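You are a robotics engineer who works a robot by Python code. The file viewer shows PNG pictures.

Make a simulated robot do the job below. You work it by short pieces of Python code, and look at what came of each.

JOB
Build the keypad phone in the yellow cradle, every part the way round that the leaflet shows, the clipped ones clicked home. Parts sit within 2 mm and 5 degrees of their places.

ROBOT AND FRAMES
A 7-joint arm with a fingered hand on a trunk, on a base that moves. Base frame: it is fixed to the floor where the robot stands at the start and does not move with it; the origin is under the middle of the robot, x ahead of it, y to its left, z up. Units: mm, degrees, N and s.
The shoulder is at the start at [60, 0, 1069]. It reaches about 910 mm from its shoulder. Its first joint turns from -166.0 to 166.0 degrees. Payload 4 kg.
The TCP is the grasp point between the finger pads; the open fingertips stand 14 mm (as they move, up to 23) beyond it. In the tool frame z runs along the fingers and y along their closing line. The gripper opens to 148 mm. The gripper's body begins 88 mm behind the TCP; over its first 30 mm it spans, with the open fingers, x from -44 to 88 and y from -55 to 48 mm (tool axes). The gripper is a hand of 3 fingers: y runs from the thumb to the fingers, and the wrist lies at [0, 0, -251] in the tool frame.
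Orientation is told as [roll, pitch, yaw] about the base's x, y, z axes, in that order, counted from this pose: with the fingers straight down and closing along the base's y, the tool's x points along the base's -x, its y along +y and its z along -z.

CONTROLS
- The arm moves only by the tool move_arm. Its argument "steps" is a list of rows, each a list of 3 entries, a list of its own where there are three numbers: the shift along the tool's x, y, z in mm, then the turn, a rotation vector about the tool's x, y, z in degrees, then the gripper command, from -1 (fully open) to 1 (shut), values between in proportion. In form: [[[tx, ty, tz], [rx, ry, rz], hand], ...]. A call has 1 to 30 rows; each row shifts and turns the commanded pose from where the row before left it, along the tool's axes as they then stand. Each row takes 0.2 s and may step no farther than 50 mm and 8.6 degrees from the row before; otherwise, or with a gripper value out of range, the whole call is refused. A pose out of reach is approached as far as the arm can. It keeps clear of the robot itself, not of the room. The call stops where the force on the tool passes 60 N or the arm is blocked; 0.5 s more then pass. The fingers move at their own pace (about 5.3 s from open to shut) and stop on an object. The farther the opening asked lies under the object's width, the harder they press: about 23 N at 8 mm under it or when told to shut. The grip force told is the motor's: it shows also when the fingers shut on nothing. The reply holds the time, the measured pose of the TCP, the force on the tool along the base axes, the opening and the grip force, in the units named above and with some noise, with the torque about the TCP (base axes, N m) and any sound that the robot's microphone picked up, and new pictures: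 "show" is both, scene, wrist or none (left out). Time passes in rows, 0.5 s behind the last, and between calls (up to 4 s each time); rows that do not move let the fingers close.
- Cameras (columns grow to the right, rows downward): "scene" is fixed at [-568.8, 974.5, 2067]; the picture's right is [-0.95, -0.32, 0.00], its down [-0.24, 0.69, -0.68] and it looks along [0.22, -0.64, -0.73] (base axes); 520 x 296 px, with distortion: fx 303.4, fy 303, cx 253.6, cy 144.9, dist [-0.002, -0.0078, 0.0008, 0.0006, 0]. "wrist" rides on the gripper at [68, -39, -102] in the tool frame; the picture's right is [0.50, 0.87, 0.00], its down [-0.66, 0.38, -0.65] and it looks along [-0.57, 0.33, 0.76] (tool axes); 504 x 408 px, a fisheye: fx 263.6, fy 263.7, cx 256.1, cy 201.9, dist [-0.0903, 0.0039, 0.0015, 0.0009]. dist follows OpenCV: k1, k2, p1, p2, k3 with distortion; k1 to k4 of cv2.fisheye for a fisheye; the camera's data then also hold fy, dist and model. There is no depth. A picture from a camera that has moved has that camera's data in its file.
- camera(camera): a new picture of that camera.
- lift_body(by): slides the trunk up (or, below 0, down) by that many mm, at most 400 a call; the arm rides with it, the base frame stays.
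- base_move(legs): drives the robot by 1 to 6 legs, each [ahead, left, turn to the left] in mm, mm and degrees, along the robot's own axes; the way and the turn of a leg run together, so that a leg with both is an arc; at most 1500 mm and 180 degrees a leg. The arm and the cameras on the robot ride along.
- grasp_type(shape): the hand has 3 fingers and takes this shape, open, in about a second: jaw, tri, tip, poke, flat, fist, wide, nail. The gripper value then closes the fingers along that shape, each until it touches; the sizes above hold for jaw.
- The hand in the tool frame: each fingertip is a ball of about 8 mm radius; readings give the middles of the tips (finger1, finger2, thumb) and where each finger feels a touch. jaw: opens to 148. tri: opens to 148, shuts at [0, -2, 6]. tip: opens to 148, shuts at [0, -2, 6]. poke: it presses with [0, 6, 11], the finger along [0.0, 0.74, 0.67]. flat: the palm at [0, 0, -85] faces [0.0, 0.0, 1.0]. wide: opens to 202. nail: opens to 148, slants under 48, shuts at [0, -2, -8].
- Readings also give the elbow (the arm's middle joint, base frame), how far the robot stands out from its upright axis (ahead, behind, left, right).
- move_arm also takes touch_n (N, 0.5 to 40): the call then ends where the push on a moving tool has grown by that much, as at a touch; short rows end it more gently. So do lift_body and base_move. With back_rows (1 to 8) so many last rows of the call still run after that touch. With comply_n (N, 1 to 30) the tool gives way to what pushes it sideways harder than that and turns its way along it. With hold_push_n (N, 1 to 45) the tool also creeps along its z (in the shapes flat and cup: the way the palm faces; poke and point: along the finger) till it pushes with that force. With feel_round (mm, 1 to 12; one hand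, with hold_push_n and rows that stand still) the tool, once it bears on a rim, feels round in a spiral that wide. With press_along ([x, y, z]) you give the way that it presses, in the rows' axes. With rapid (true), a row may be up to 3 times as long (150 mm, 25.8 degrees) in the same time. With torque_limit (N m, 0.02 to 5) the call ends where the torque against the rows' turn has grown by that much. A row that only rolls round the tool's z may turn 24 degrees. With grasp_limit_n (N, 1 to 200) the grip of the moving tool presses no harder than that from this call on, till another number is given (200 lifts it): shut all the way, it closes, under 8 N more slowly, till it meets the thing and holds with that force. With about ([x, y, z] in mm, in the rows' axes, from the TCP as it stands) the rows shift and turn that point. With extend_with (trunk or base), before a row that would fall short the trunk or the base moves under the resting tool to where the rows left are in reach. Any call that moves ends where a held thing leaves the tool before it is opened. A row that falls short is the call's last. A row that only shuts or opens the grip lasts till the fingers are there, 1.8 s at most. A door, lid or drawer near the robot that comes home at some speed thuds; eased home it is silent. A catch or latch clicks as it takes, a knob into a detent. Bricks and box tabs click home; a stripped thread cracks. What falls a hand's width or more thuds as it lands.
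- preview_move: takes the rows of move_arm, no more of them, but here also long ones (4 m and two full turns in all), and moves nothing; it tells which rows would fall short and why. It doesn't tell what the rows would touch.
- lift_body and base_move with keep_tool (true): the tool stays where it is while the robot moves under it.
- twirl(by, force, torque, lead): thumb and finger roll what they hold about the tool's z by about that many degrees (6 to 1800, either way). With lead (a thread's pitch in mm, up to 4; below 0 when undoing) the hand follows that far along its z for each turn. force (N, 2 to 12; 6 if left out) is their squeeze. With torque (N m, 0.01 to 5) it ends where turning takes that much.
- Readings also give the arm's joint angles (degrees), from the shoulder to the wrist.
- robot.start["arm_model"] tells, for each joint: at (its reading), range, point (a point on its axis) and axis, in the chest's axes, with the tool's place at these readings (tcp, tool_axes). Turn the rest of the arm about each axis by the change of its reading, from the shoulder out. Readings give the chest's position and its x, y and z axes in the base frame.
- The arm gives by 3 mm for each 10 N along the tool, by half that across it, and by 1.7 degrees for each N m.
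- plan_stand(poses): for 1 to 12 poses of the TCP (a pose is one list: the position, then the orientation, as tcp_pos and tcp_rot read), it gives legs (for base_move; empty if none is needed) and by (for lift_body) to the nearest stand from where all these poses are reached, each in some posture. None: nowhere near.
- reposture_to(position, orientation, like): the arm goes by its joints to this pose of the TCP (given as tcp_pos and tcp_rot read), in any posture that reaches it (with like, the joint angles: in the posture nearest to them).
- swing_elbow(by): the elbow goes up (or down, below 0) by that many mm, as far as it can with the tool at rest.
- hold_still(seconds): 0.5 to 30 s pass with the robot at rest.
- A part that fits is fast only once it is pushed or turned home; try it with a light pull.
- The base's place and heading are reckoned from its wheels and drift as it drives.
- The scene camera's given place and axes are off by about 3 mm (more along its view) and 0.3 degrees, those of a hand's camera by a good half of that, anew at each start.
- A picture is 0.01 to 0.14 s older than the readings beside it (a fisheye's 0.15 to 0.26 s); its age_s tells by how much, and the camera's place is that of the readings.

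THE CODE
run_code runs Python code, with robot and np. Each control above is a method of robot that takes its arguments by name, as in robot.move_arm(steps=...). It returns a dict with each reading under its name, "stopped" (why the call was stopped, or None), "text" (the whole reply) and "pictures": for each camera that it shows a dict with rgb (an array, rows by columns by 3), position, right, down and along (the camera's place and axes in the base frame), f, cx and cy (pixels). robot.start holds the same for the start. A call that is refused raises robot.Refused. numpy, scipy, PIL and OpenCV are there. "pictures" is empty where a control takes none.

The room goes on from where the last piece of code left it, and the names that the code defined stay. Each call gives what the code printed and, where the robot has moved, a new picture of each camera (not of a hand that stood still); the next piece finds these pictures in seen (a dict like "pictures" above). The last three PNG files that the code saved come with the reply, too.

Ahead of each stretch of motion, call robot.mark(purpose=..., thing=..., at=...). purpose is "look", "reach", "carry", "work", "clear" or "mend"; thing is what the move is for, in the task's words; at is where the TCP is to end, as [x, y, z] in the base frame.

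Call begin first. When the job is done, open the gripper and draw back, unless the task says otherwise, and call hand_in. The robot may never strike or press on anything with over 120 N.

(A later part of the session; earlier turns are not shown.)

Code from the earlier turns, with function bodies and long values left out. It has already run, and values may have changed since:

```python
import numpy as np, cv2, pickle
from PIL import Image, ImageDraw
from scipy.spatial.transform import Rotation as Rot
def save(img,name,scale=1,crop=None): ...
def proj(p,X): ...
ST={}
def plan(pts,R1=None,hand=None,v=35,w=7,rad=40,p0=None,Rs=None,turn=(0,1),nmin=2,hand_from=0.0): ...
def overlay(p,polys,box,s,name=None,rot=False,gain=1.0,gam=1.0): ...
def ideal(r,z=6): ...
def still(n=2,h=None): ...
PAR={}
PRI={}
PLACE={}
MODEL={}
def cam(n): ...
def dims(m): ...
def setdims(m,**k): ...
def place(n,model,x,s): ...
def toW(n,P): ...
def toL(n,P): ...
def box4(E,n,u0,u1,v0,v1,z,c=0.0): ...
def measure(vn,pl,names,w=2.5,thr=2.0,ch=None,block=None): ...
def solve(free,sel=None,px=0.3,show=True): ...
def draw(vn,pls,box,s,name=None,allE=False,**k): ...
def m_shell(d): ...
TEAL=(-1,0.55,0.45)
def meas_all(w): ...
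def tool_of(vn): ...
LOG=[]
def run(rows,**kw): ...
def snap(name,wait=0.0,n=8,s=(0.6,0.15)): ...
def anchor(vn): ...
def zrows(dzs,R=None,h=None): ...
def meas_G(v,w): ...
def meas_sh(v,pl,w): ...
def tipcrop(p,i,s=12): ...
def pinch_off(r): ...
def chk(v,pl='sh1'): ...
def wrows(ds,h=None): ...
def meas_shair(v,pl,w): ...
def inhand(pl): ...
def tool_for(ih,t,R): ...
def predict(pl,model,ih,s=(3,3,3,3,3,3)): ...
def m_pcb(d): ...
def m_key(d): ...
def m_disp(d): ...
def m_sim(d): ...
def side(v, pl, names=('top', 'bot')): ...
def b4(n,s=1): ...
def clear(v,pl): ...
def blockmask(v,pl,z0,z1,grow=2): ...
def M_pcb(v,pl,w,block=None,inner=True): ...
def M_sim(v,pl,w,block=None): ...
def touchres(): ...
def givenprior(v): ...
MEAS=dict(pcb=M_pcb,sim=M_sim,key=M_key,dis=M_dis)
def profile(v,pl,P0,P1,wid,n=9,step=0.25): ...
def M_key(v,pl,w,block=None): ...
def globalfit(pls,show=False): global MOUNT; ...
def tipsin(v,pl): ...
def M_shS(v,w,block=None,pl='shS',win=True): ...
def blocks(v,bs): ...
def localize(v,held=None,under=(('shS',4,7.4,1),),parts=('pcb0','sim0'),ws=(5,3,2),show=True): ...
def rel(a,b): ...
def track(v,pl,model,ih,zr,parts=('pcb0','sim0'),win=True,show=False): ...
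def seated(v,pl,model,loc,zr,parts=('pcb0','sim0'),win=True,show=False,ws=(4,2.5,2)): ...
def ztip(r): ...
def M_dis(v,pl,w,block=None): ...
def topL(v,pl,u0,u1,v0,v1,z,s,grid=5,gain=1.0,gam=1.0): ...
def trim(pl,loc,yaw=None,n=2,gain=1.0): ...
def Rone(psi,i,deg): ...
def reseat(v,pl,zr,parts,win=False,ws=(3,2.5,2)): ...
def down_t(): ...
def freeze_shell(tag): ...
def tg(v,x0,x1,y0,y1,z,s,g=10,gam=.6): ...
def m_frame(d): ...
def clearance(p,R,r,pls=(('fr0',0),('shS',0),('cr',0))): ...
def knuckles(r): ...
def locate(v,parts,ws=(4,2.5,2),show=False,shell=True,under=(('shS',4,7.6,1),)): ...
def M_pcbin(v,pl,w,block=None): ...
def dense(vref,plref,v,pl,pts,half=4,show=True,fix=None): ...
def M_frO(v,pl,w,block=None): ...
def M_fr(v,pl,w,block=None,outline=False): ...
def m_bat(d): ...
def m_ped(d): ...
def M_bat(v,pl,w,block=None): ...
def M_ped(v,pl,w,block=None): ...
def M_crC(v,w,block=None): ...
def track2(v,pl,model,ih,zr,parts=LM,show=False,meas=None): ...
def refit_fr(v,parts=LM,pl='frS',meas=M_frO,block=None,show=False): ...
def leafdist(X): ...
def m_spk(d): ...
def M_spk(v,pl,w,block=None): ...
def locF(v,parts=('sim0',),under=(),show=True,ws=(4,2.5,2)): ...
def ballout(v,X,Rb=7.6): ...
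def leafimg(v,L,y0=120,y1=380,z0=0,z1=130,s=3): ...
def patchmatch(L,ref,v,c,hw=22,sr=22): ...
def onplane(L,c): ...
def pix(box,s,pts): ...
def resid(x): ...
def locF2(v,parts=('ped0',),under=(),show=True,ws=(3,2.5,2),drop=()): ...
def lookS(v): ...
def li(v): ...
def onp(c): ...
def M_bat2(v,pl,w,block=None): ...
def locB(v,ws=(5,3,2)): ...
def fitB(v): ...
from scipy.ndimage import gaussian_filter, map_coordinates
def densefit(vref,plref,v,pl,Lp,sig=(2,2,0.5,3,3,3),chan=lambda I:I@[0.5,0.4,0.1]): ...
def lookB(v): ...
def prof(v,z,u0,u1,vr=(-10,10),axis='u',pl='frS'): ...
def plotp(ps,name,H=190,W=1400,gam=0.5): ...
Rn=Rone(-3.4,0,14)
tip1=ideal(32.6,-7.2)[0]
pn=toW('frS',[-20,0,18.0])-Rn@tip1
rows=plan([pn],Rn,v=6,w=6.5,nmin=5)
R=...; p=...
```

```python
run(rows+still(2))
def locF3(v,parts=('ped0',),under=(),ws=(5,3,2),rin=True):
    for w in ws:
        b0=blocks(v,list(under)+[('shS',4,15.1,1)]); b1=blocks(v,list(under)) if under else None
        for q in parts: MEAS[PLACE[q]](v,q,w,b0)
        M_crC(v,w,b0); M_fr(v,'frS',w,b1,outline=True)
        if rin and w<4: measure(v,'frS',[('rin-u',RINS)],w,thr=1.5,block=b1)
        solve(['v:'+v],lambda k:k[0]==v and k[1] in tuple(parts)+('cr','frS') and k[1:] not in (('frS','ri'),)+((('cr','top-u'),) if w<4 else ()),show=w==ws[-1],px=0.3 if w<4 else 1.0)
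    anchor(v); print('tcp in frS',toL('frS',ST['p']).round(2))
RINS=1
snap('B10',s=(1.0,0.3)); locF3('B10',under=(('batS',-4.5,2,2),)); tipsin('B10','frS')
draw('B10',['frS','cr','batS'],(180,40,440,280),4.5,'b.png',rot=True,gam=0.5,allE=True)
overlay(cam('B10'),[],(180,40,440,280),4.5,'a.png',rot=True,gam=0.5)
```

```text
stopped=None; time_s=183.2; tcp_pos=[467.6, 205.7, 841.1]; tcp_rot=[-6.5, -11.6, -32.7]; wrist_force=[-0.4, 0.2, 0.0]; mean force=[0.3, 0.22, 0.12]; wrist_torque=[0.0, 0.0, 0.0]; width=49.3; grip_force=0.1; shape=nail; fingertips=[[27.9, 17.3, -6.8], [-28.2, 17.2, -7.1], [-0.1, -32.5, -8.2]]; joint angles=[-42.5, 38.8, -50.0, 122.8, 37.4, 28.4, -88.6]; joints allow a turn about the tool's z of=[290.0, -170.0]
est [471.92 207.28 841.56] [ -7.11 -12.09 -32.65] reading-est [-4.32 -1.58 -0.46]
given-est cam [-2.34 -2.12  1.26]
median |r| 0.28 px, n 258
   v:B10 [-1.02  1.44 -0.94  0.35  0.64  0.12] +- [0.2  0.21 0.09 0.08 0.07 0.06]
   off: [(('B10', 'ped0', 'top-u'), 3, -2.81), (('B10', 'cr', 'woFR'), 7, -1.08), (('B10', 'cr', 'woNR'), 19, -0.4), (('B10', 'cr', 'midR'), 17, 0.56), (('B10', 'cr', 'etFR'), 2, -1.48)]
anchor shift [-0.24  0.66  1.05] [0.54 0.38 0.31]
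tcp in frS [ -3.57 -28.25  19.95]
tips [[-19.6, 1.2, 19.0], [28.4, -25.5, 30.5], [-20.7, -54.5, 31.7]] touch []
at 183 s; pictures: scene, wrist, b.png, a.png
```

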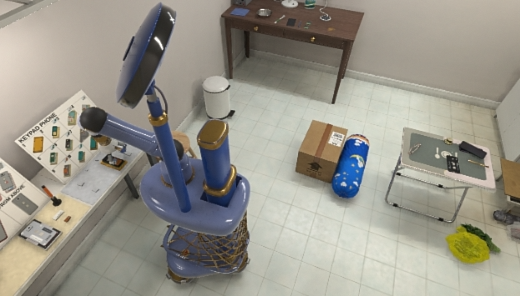

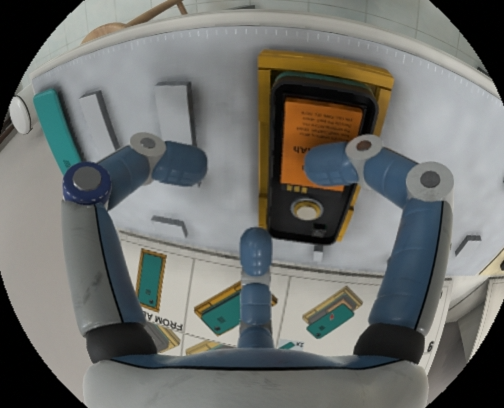

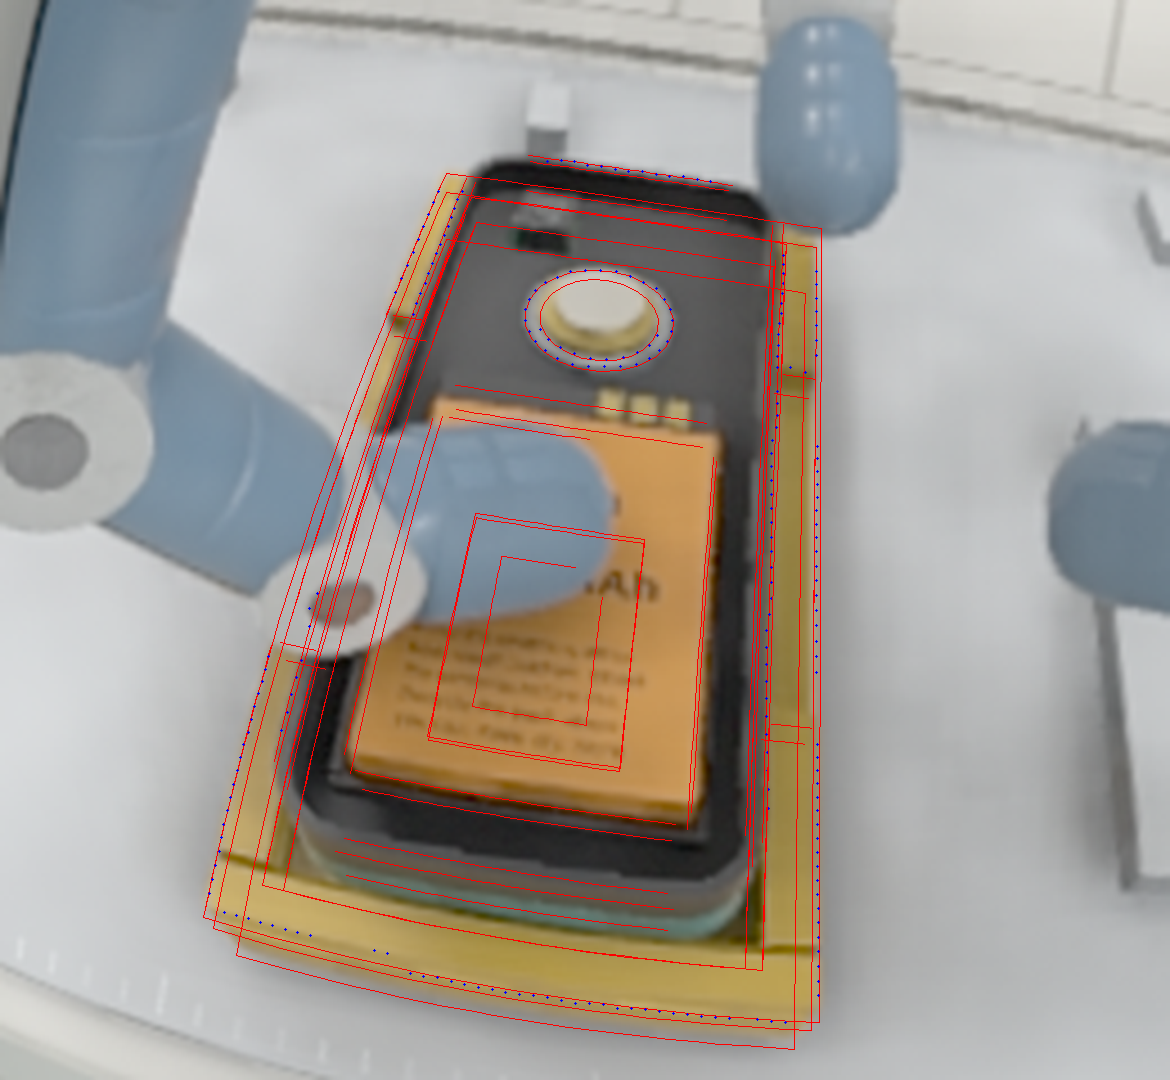

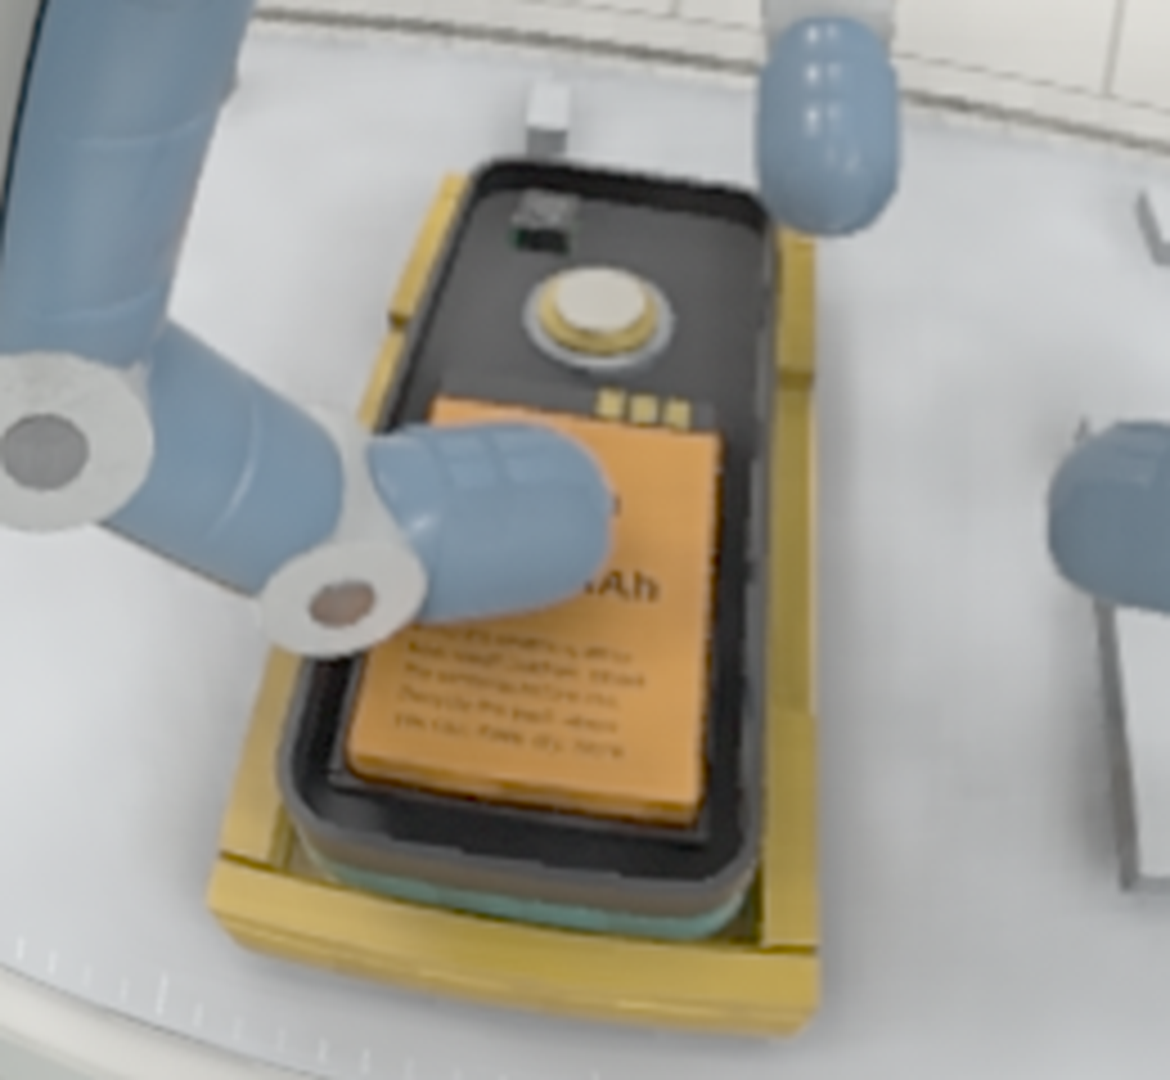

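```python
print(toL('frS',cam('B10')['position']).round(1))
save(np.hstack([topL(v,'frS',-62,14,-30,30,6.7,11,gam=0.5,gain=1.2) for v in ('B9','B10')]),'c.png')
plotp([(v+str(ur),prof(v,6.7,-27,27,ur,'v')) for v in ('B9','B10') for ur in ((-43,-41.5),(-40.5,-28),(-1,2))],'b.png',H=200,W=1600)
plotp([(v+str(vr),prof(v,6.7,-60,12,vr)) for v in ('B8','B9','B10') for vr in ((-14,-4),(8,15))],'a.png',H=200,W=1600)
```

```text
[-91.9  -8.8 109.3]
at 183 s; pictures: c.png, b.png, a.png
```

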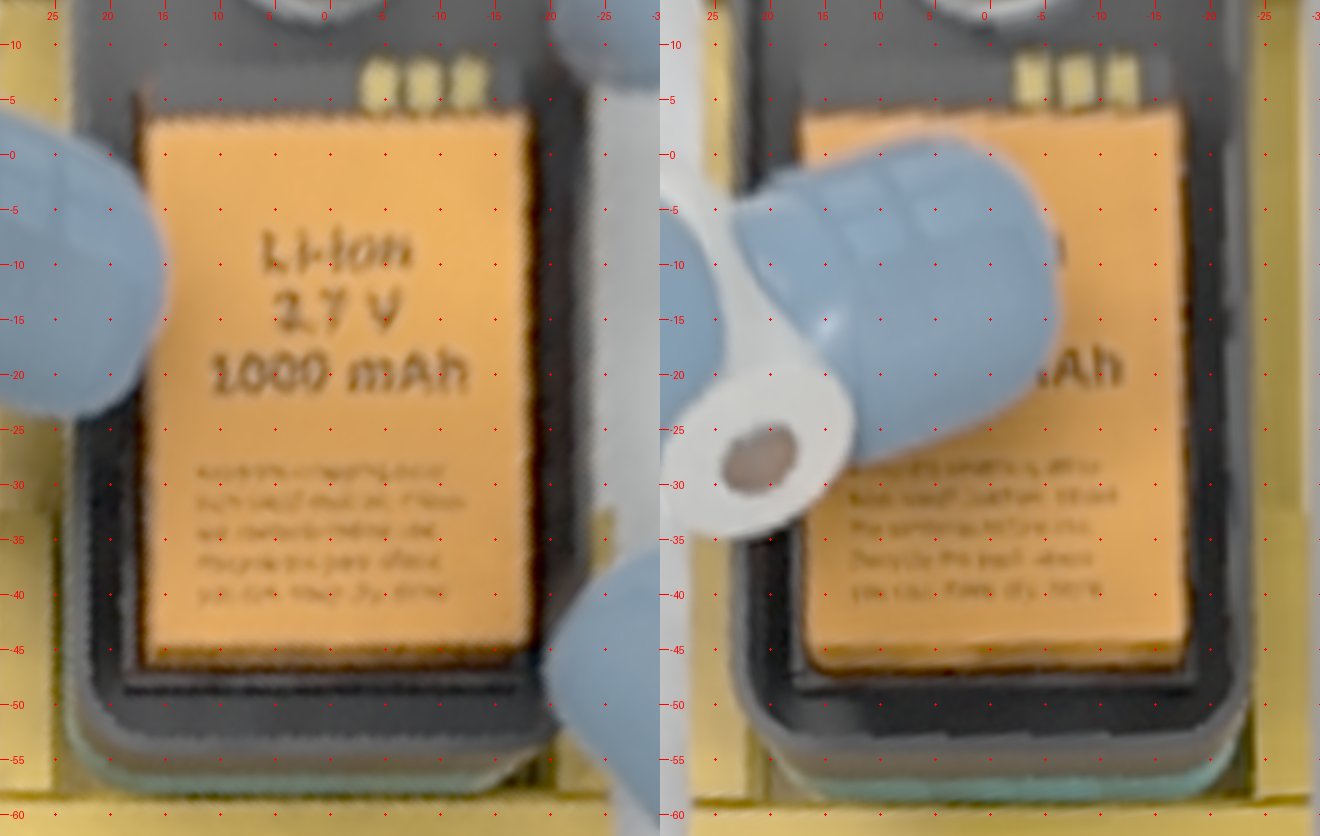

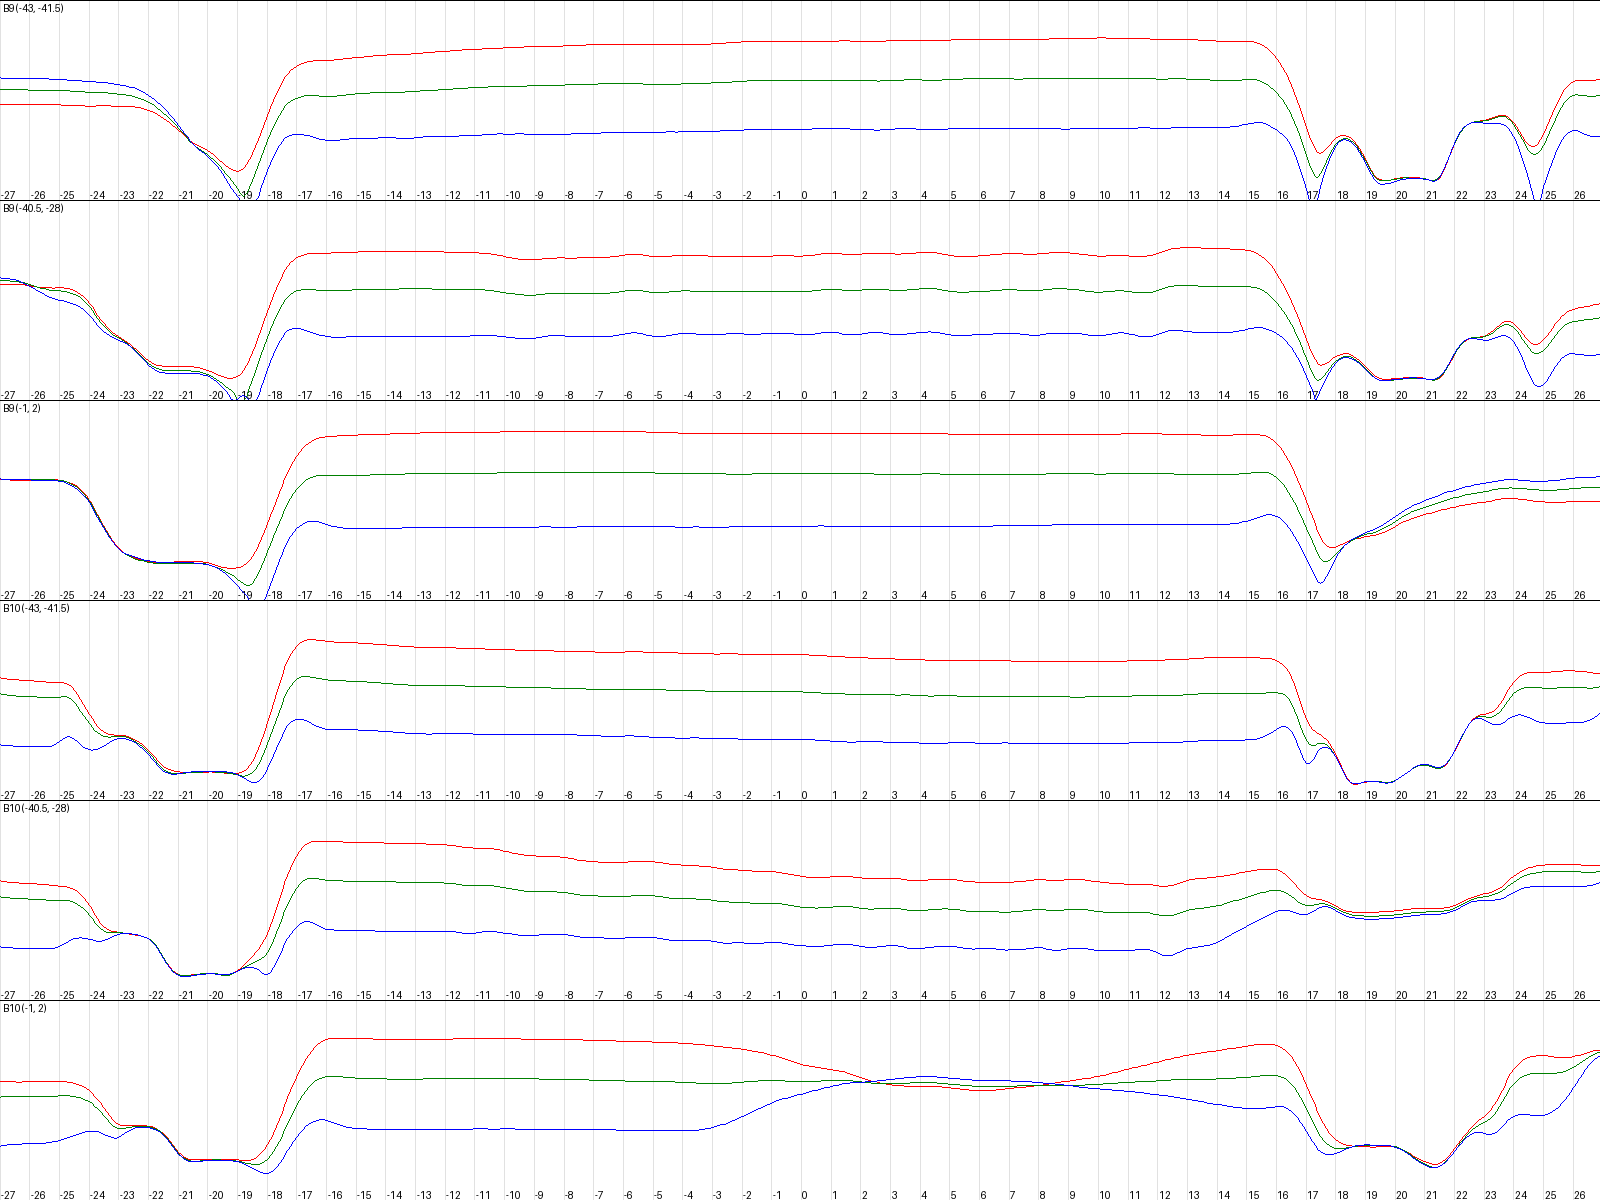

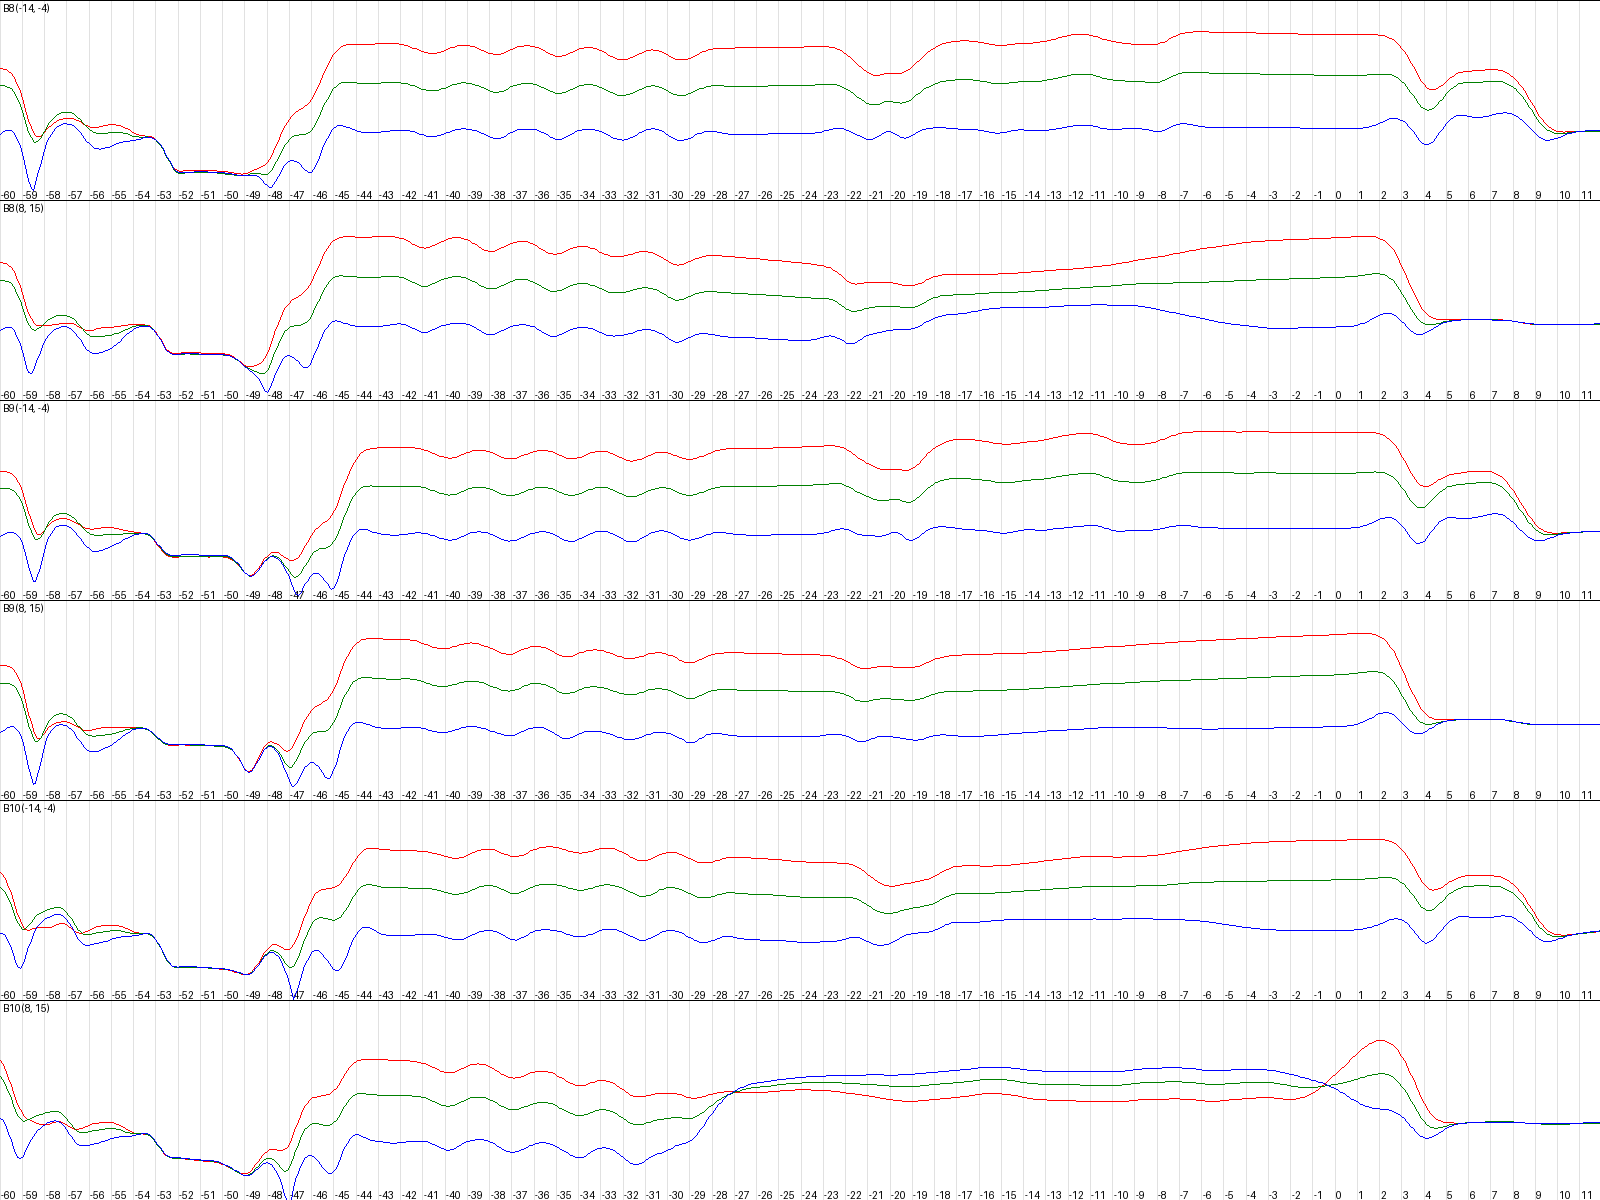

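```python
Rb=ST['R'].copy(); pb=ST['p'].copy()
r=run(zrows([-1.2,-1.0]+[-0.7]*7),touch_n=2.0)
ST['R']=Rb; ST['p']=pb-[0,0,3.8]
snap('B11',s=(1.0,0.2)); locF3('B11',under=(('batS',-4.5,2,2),)); tipsin('B11','frS')
save(np.hstack([topL(v,'frS',-62,14,-30,30,6.7,11,gam=0.5,gain=1.2) for v in ('B10','B11')]),'c.png')
```

```text
(pose from readings)
stopped=stopped in row 8: the force on the tool changed by as much as was asked; the commanded pose now lies on the row's line, as far along as the tool got; time_s=185.3; tcp_pos=[468.1, 206.4, 835.8]; tcp_rot=[-6.4, -11.5, -32.8]; wrist_force=[-1.0, 1.4, 2.1]; wrist_torque=[0.01, 0.01, -0.03]; width=50.3; grip_force=0.1; shape=nail; fingertips=[[27.7, 15.5, -7.7], [-28.2, 17.2, -7.1], [-0.1, -32.5, -8.2]]; touch=[[30.6, 15.7, 0.4], None, None]; joint angles=[-41.6, 39.2, -48.9, 122.8, 38.0, 27.8, -88.9]; joints allow a turn about the tool's z of=[290.0, -170.0]; heard=snap; stopped in row 8=the force on the tool changed by as much as was asked; the commanded pose now lies on the row's line, as far along as the tool got
est [472.19 208.64 837.31] [ -6.75 -11.38 -32.49] reading-est [-4.09 -2.24 -1.51]
given-est cam [-3.07  0.06 -3.02]
median |r| 0.22 px, n 242
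   v:B11 [ 0.76 -1.07  0.86  0.07 -0.04  0.16] +- [0.17 0.17 0.08 0.07 0.06 0.05]
   off: [(('B11', 'ped0', 'top-u'), 2, -2.71), (('B11', 'cr', 'woFR'), 5, -0.84), (('B11', 'cr', 'top-u'), 31, 0.49), (('B11', 'frS', 'rin-u'), 4, -1.16)]
anchor shift [-0.18  0.39 -1.59] [ 0.09  0.03 -0.15]
tcp in frS [ -3.77 -27.87  14.56]
tips [[-20.6, 0.1, 14.8], [28.2, -25.2, 25.1], [-21.0, -54.1, 26.3]] touch [[-22.0, 0.1, 6.3], None, None]
at 185 s; pictures: scene, wrist, c.png
```

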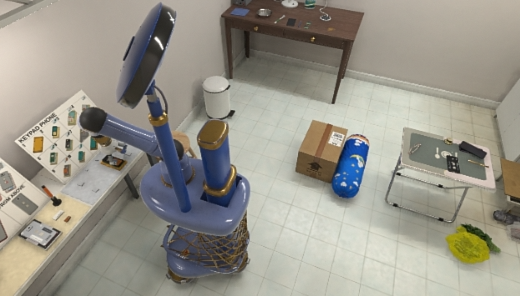

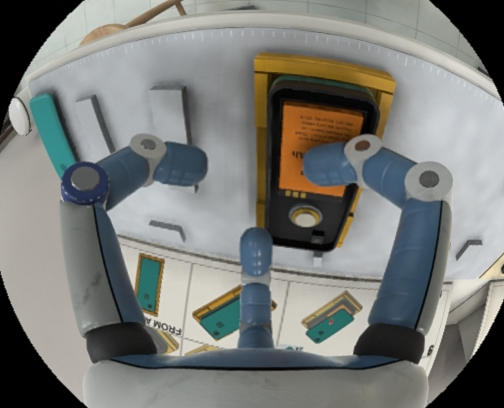

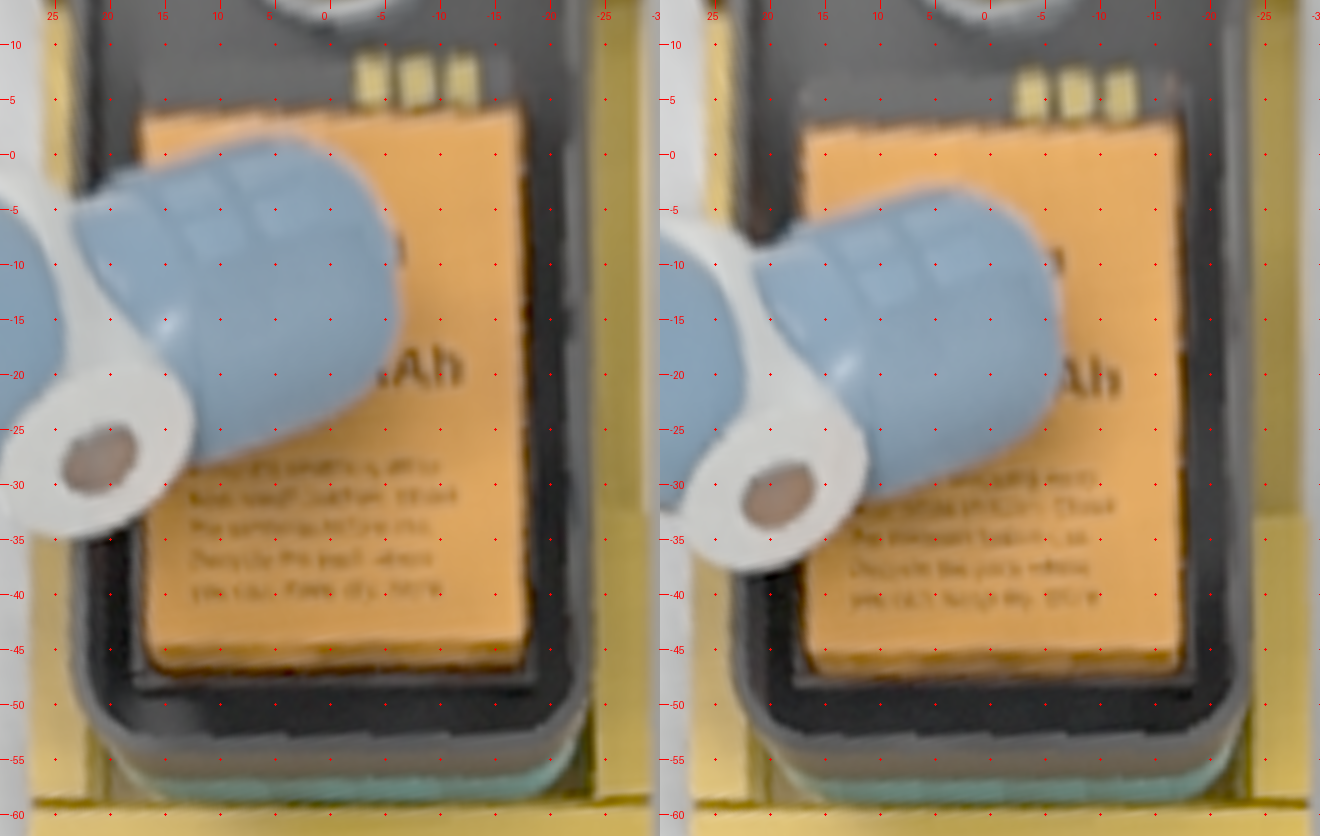

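```python
place('cvX','fr',[457.5,18,10.3,-4.5,0,0],(3,3,1,3,1e-3,1e-3))
for v in ['F1','F2','S1','S2','P1','P2','Si4','B10','w1']: print(v,toL('cvX',cam(v)['position']).round(0))
save(np.hstack([topL(v,'cvX',-70,70,-36,40,0,5,grid=10) for v in ('F1','F2','P1','S1')]),'a.png')
save(np.hstack([topL(v,'cvX',-70,70,-36,40,0,5,grid=10) for v in ('S2','Si4','B10','w1')]),'b.png')
```

```text
F1 [-73.  63. 107.]
F2 [-72.  61.  95.]
S1 [ 47.  -6. 106.]
S2 [46. -7. 91.]
P1 [-40. 138. 106.]
P2 [-39. 140.  96.]
Si4 [-102.  216.  109.]
B10 [-89. 208. 117.]
w1 [-200.   52.  336.]
at 185 s; pictures: a.png, b.png
```

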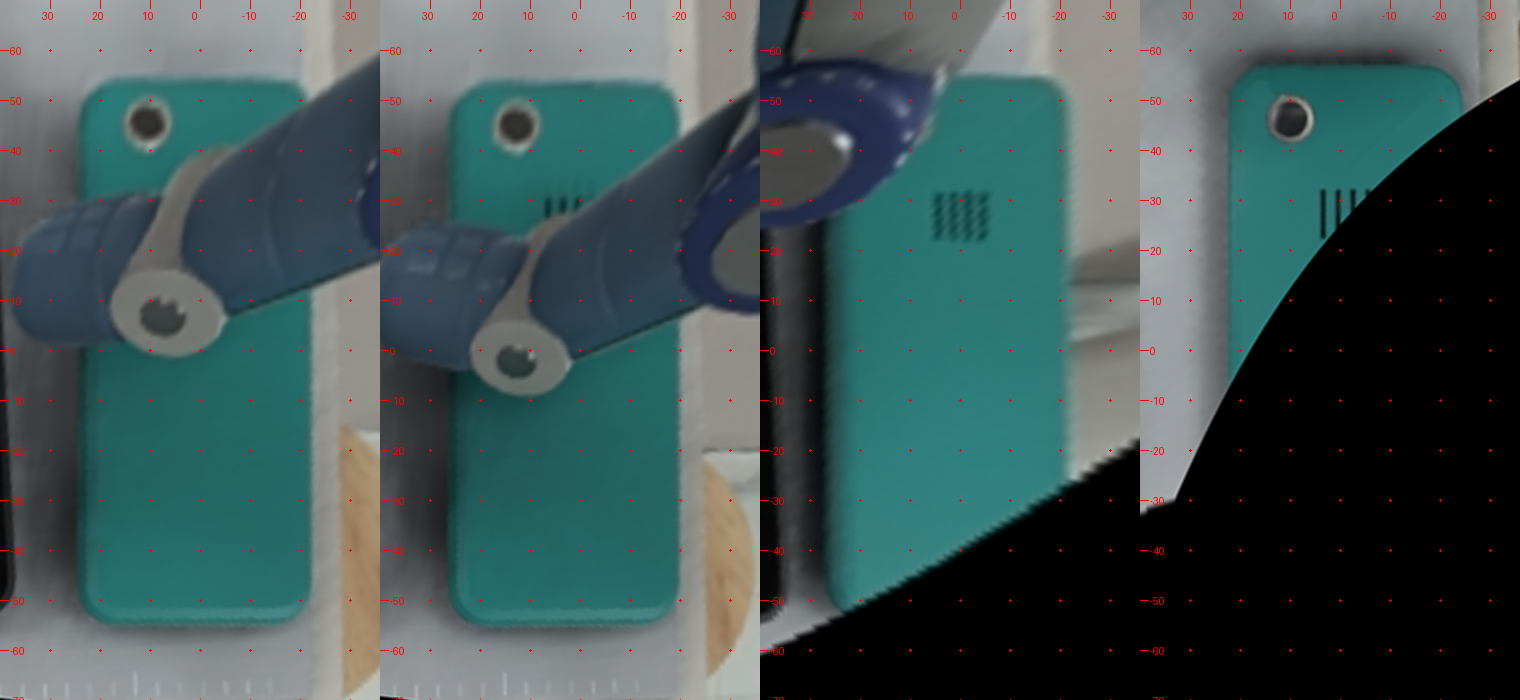

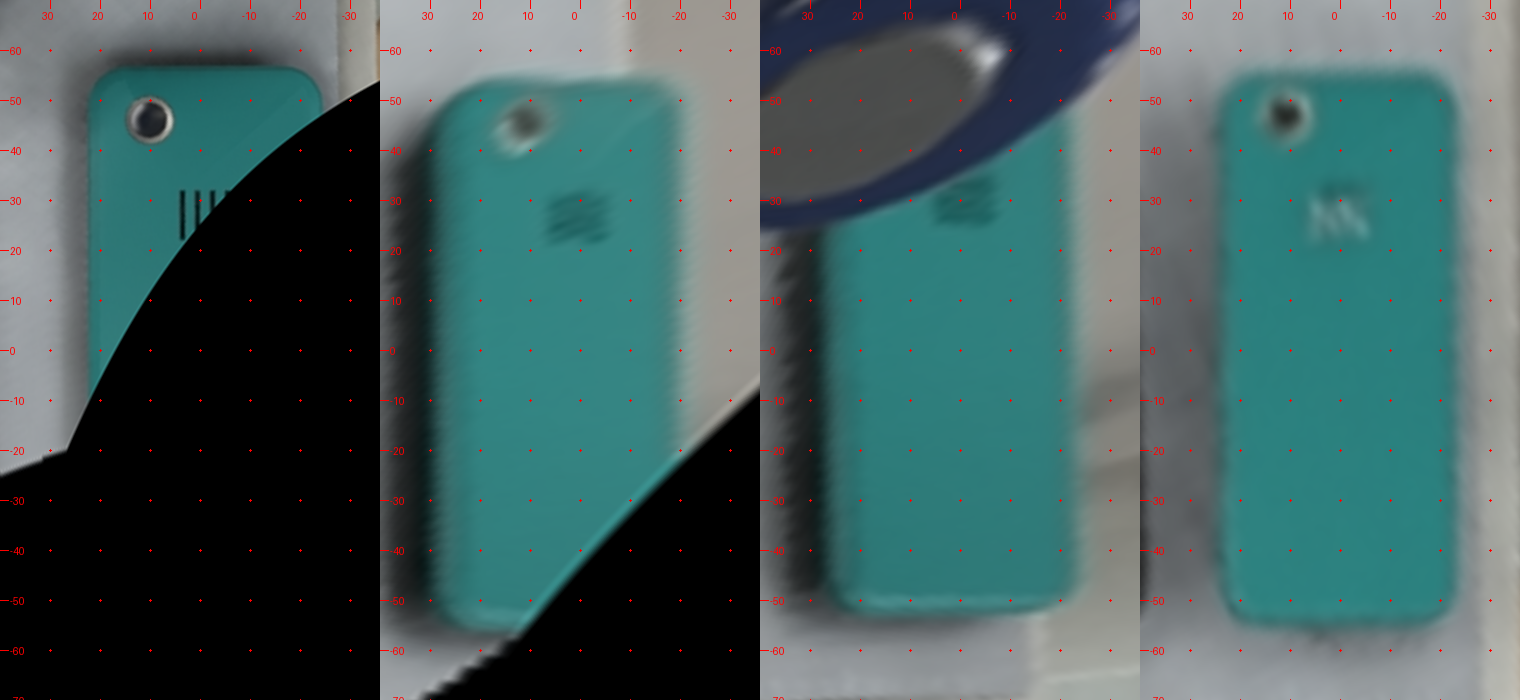

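```python
print(type(LOG),len(LOG))
def rd(e):
    if isinstance(e,dict): return e
    for q in e:
        if isinstance(q,dict) and 'fingertips' in q: return q
for e in LOG:
    q=rd(e)
    if q and q.get('touch') and q['time_s']<130: print(q['time_s'],q['shape'],q['width'],q['grip_force'],q['fingertips'],q['touch'])
print(PAR['p:fr0'],PAR['p:sh0'],PAR['p:key0'],PAR['p:dis0'],PAR['p:pcb0'],dims('key')['t'],dims('dis')['t'],dims('pcb')['t'])
```

```text
<class 'list'> 84
19.6 jaw 49.5 0.8 [[27.5, 15.9, 5.5], [-28.3, 15.2, 5.7], [0.2, -31.8, 5.1]] [[26.3, 13.1, 11.4], None, [2.9, -29.3, 11.4]]
21.9 jaw 63.0 0.0 [[35.3, 19.8, 6.1], [-35.0, 19.3, 5.9], [0.0, -40.3, 5.8]] [[37.2, 14.9, 15.0], None, None]
23.6 jaw 63.0 0.0 [[33.6, 20.1, 6.2], [-35.0, 19.3, 5.9], [0.0, -40.3, 5.8]] [[37.4, 15.8, 14.8], None, None]
25.2 jaw 53.6 0.0 [[30.2, 18.9, 4.9], [-29.3, 15.8, 5.5], [0.4, -35.4, 5.7]] [[27.8, 11.9, 8.0], None, [4.1, -33.0, 11.1]]
37.6 nail 58.9 0.0 [[32.0, 19.3, -1.0], [-31.9, 18.9, -2.2], [-0.2, -36.9, -2.0]] [[48.6, 28.8, -6.4], None, None]
38.6 nail 58.9 0.0 [[31.5, 19.0, -2.5], [-31.9, 18.9, -2.2], [-0.2, -36.9, -2.0]] [None, None, [4.4, -36.6, 8.0]]
39.8 nail 58.9 0.0 [[31.5, 19.0, -2.5], [-31.9, 18.9, -2.2], [-0.2, -36.9, -2.0]] [None, None, [5.6, -37.1, 7.3]]
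41.2 nail 54.1 3.8 [[29.2, 16.4, -3.9], [-29.4, 15.7, -4.2], [0.0, -34.0, -3.7]] [[28.1, 12.4, 0.3], [-24.6, 17.2, 4.1], [3.4, -29.2, -1.7]]
42.3 nail 52.2 4.3 [[28.8, 17.2, -4.4], [-26.2, 14.9, -5.9], [-0.5, -34.4, -5.0]] [[28.9, 11.6, 3.6], None, [5.4, -31.4, 3.0]]
49.5 nail 52.2 3.5 [[28.8, 17.2, -4.4], [-26.2, 14.9, -5.9], [-0.5, -34.4, -5.0]] [[27.7, 10.9, 3.6], None, [4.9, -31.3, 3.2]]
51.6 nail 51.5 3.7 [[29.0, 17.0, -5.7], [-26.2, 14.9, -5.9], [-0.5, -34.4, -5.0]] [[28.1, 12.1, 1.8], None, [5.0, -29.9, 3.2]]
59.3 nail 44.3 3.6 [[25.0, 15.2, -7.4], [-21.8, 11.9, -9.7], [0.1, -30.9, -7.9]] [[24.1, 9.1, -1.2], None, [4.5, -26.4, -0.5]]
62.5 nail 44.6 3.6 [[25.0, 15.2, -7.4], [-21.8, 11.9, -9.7], [0.1, -30.9, -7.9]] [[23.8, 8.9, -0.6], None, [5.5, -25.2, -0.7]]
63.3 nail 44.6 3.8 [[25.0, 15.2, -7.4], [-21.8, 11.9, -9.7], [0.1, -30.9, -7.9]] [[24.8, 8.2, -0.8], None, [5.5, -26.7, -0.7]]
70.4 nail 39.1 3.2 [[24.7, 16.3, -7.7], [-22.0, 12.8, -8.5], [-0.2, -27.7, -6.6]] [[23.6, 9.8, -0.6], None, [4.9, -22.3, -0.1]]
73.5 nail 39.6 3.5 [[24.7, 16.3, -7.7], [-22.0, 12.8, -8.5], [-0.2, -27.7, -6.6]] [[24.4, 10.0, 0.1], None, [5.2, -23.0, -0.3]]
74.6 nail 39.6 3.4 [[24.7, 16.3, -7.7], [-22.0, 12.8, -8.5], [-0.2, -27.7, -6.6]] [[23.3, 10.0, 0.2], None, [5.2, -23.2, 0.0]]
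75.5 nail 39.6 3.9 [[24.7, 16.3, -7.7], [-22.0, 12.8, -8.5], [-0.2, -27.7, -6.6]] [[24.3, 9.9, 0.2], None, [5.2, -23.4, -0.1]]
76.4 nail 39.6 3.6 [[24.7, 16.3, -7.7], [-22.0, 12.8, -8.5], [-0.2, -27.7, -6.6]] [[24.8, 10.1, 0.1], None, [4.6, -22.9, 0.9]]
82.3 nail 48.5 0.1 [[27.6, 15.9, -8.6], [-26.6, 15.7, -10.2], [-0.2, -32.0, -7.7]] [[29.0, 16.5, -1.7], None, None]
89.0 nail 46.8 4.2 [[25.7, 14.9, -7.7], [-25.7, 15.1, -8.2], [-0.7, -31.2, -7.6]] [[25.5, 11.6, -0.7], [-20.8, 15.7, -0.5], [3.2, -28.2, -0.5]]
91.9 nail 46.8 3.5 [[25.7, 14.9, -7.7], [-25.7, 15.1, -8.2], [-0.7, -31.2, -7.6]] [[25.7, 11.0, -0.8], [-20.9, 14.7, -2.0], [3.3, -27.8, -0.9]]
93.2 nail 46.8 3.2 [[25.7, 14.9, -7.7], [-25.7, 15.1, -8.2], [-0.7, -31.2, -7.6]] [[25.7, 11.4, -1.4], [-20.4, 15.7, -1.6], [3.0, -28.5, -1.2]]
98.7 nail 52.2 0.0 [[29.0, 16.7, -6.3], [-28.7, 17.1, -4.9], [0.1, -34.1, -4.6]] [[31.9, 18.1, 2.0], None, None]
100.4 nail 52.2 0.1 [[29.0, 16.7, -6.3], [-28.7, 17.1, -4.9], [0.1, -34.1, -4.6]] [[31.1, 18.0, 1.0], None, None]
105.8 nail 47.8 5.0 [[28.5, 19.0, -8.3], [-22.9, 12.3, -10.1], [-0.3, -34.8, -6.7]] [[27.6, 13.0, -0.1], None, [5.1, -29.7, 0.8]]
109.1 nail 47.6 3.9 [[30.1, 18.2, -6.5], [-24.4, 13.4, -9.9], [-0.3, -34.8, -6.7]] [[28.8, 12.4, 1.0], None, [4.6, -28.4, 1.0]]
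110.2 nail 47.6 4.6 [[30.1, 18.2, -6.5], [-24.4, 13.4, -9.9], [-0.3, -34.8, -6.7]] [[28.5, 12.5, 0.9], None, [4.6, -28.6, 1.0]]
111.4 nail 47.6 4.3 [[30.1, 18.2, -6.5], [-24.4, 13.4, -9.9], [-0.3, -34.8, -6.7]] [[28.8, 12.1, 0.9], None, [4.5, -28.9, 0.5]]
113.1 nail 47.5 4.4 [[30.1, 18.2, -6.5], [-24.4, 13.4, -9.9], [-0.3, -34.8, -6.7]] [[28.4, 12.0, 0.8], None, [4.7, -28.9, 0.6]]
115.5 nail 47.5 4.5 [[30.0, 17.8, -7.4], [-24.4, 13.4, -9.9], [-0.3, -34.8, -6.7]] [[29.3, 11.9, 0.3], None, [5.0, -29.2, -0.1]]
116.3 nail 47.5 4.4 [[30.0, 17.8, -7.4], [-24.4, 13.4, -9.9], [-0.3, -34.8, -6.7]] [[29.7, 12.1, -0.5], None, [5.0, -30.1, 0.9]]
118.0 nail 47.7 4.3 [[30.0, 18.2, -6.6], [-24.4, 13.4, -9.9], [-0.3, -34.8, -6.7]] [[29.2, 11.5, 0.7], None, [5.3, -29.3, 1.5]]
[462.46416827  81.92061225   7.31541704  -1.52099639  -0.00000749   0.00002083] [518.77475285 315.25503156   0.00001235 178.80226911  -0.00003855  -0.00000577] [461.16405729 409.07254093  11.05158907 -11.4971519    0.00000407  -0.00000053] [549.39918772 406.4341283   10.09096135   5.08016465  -0.00000982   0.00000437] [479.29067757 156.41150682   7.94689461  -2.19021198   0.0000329   -0.00000336] 1.9 2.7 0.7538513262971197
at 185 s; pictures: none, as the robot has not moved
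```

```python
def m_cv(d):
    E={}; A,B,c=d['A'],d['B'],d['c']
    box4(E,'top',-A+c,A-c,-B+c,B-c,-d['e'],9); box4(E,'bot',-A,A,-B,B,-d['t'],9); box4(E,'mid',-A,A,-B,B,-d['t']/2,9)
    for i in range(12):
        a0,a1=np.radians([30*i,30*i+30]); rr=d['lr']*1.02
        E['l%d'%i]=((d['lu']+rr*np.cos(a0),d['lv']+rr*np.sin(a0),0.2),(d['lu']+rr*np.cos(a1),d['lv']+rr*np.sin(a1),0.2))
    for i,vv in enumerate((-4.5,-1.5,1.5,4.5)): E['g%d'%i]=((21,vv,0),(31,vv,0))
    return E
MODEL['cv']=m_cv
print({k:(PAR[k],PRI[k]) for k in ('bat.A','bat.t','fr.ru')})
setdims('cv',A=(55.55,0.3),B=(23.8,0.2),t=(2.0,0.7),c=(0.3,0.2),e=(0.2,0.1),lu=(45.2,1),lv=(11.1,1),lr=(3.4,0.5))
place('cv0','cv',[458,17.3,9.3,-4.5,0,0],(3,3,1,3,1e-3,1e-3))
def cvside(v,pl):
    c=toL(pl,cam(v)['position']); d=dims('cv'); out=[]
    for n,o,sg in (('+u',c[0]-d['A'],-1),('-u',-c[0]-d['A'],1),('+v',c[1]-d['B'],-1),('-v',-c[1]-d['B'],1)):
        s=o/c[2]; out.append((('bot' if s>0 else 'mid' if s>-0.4 else 'top')+n,sg))
    return out
def M_cv(v,pl,w,block=None,skip=()):
    clear(v,pl); measure(v,pl,[e for e in cvside(v,pl) if e[0][3:] not in skip],w,ch=TEAL,thr=5,block=block)
MEAS['cv']=M_cv
CV=['F1','S1','P1','Si4']
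for w in (4,3,2):
    for v in CV: M_cv(v,'cv0',w)
    solve(['p:cv0','cv.*'],lambda k:k[1]=='cv0',show=w==2)
print(dims('cv'))
draw('F1',['cv0'],(60,20,260,260),4,'a.png',rot=True,allE=True)
draw('S1',['cv0'],(330,0,504,160),5,'b.png',rot=True,allE=True)
```

```text
{'bat.A': (array([26.37927214]), (array([26.5]), array([0.5]))), 'bat.t': (array([4.37043183]), (array([5.]), array([1.]))), 'fr.ru': (array([25.9181718]), (array([26.5]), array([2.])))}
median |r| 0.10 px, n 226
   cv.A [55.77] +- [0.04]
   cv.B [23.75] +- [0.07]
   cv.t [1.81] +- [0.2]
   cv.c [0.67] +- [0.15]
   cv.e [0.22] +- [0.1]
   cv.lu [45.2] +- [1.]
   cv.lv [11.1] +- [1.]
   cv.lr [3.4] +- [0.5]
   p:cv0 [458.9   17.23   8.69  -4.64  -0.    -0.  ] +- [0.04 0.06 0.16 0.08 0.   0.  ]
   off: []
{'A': np.float64(55.774700672515166), 'B': np.float64(23.75359158029879), 't': np.float64(1.8147115117475965), 'c': np.float64(0.6727483577410536), 'e': np.float64(0.21887516025846626), 'lu': np.float64(45.2), 'lv': np.float64(11.1), 'lr': np.float64(3.4)}
at 185 s; pictures: a.png, b.png
```

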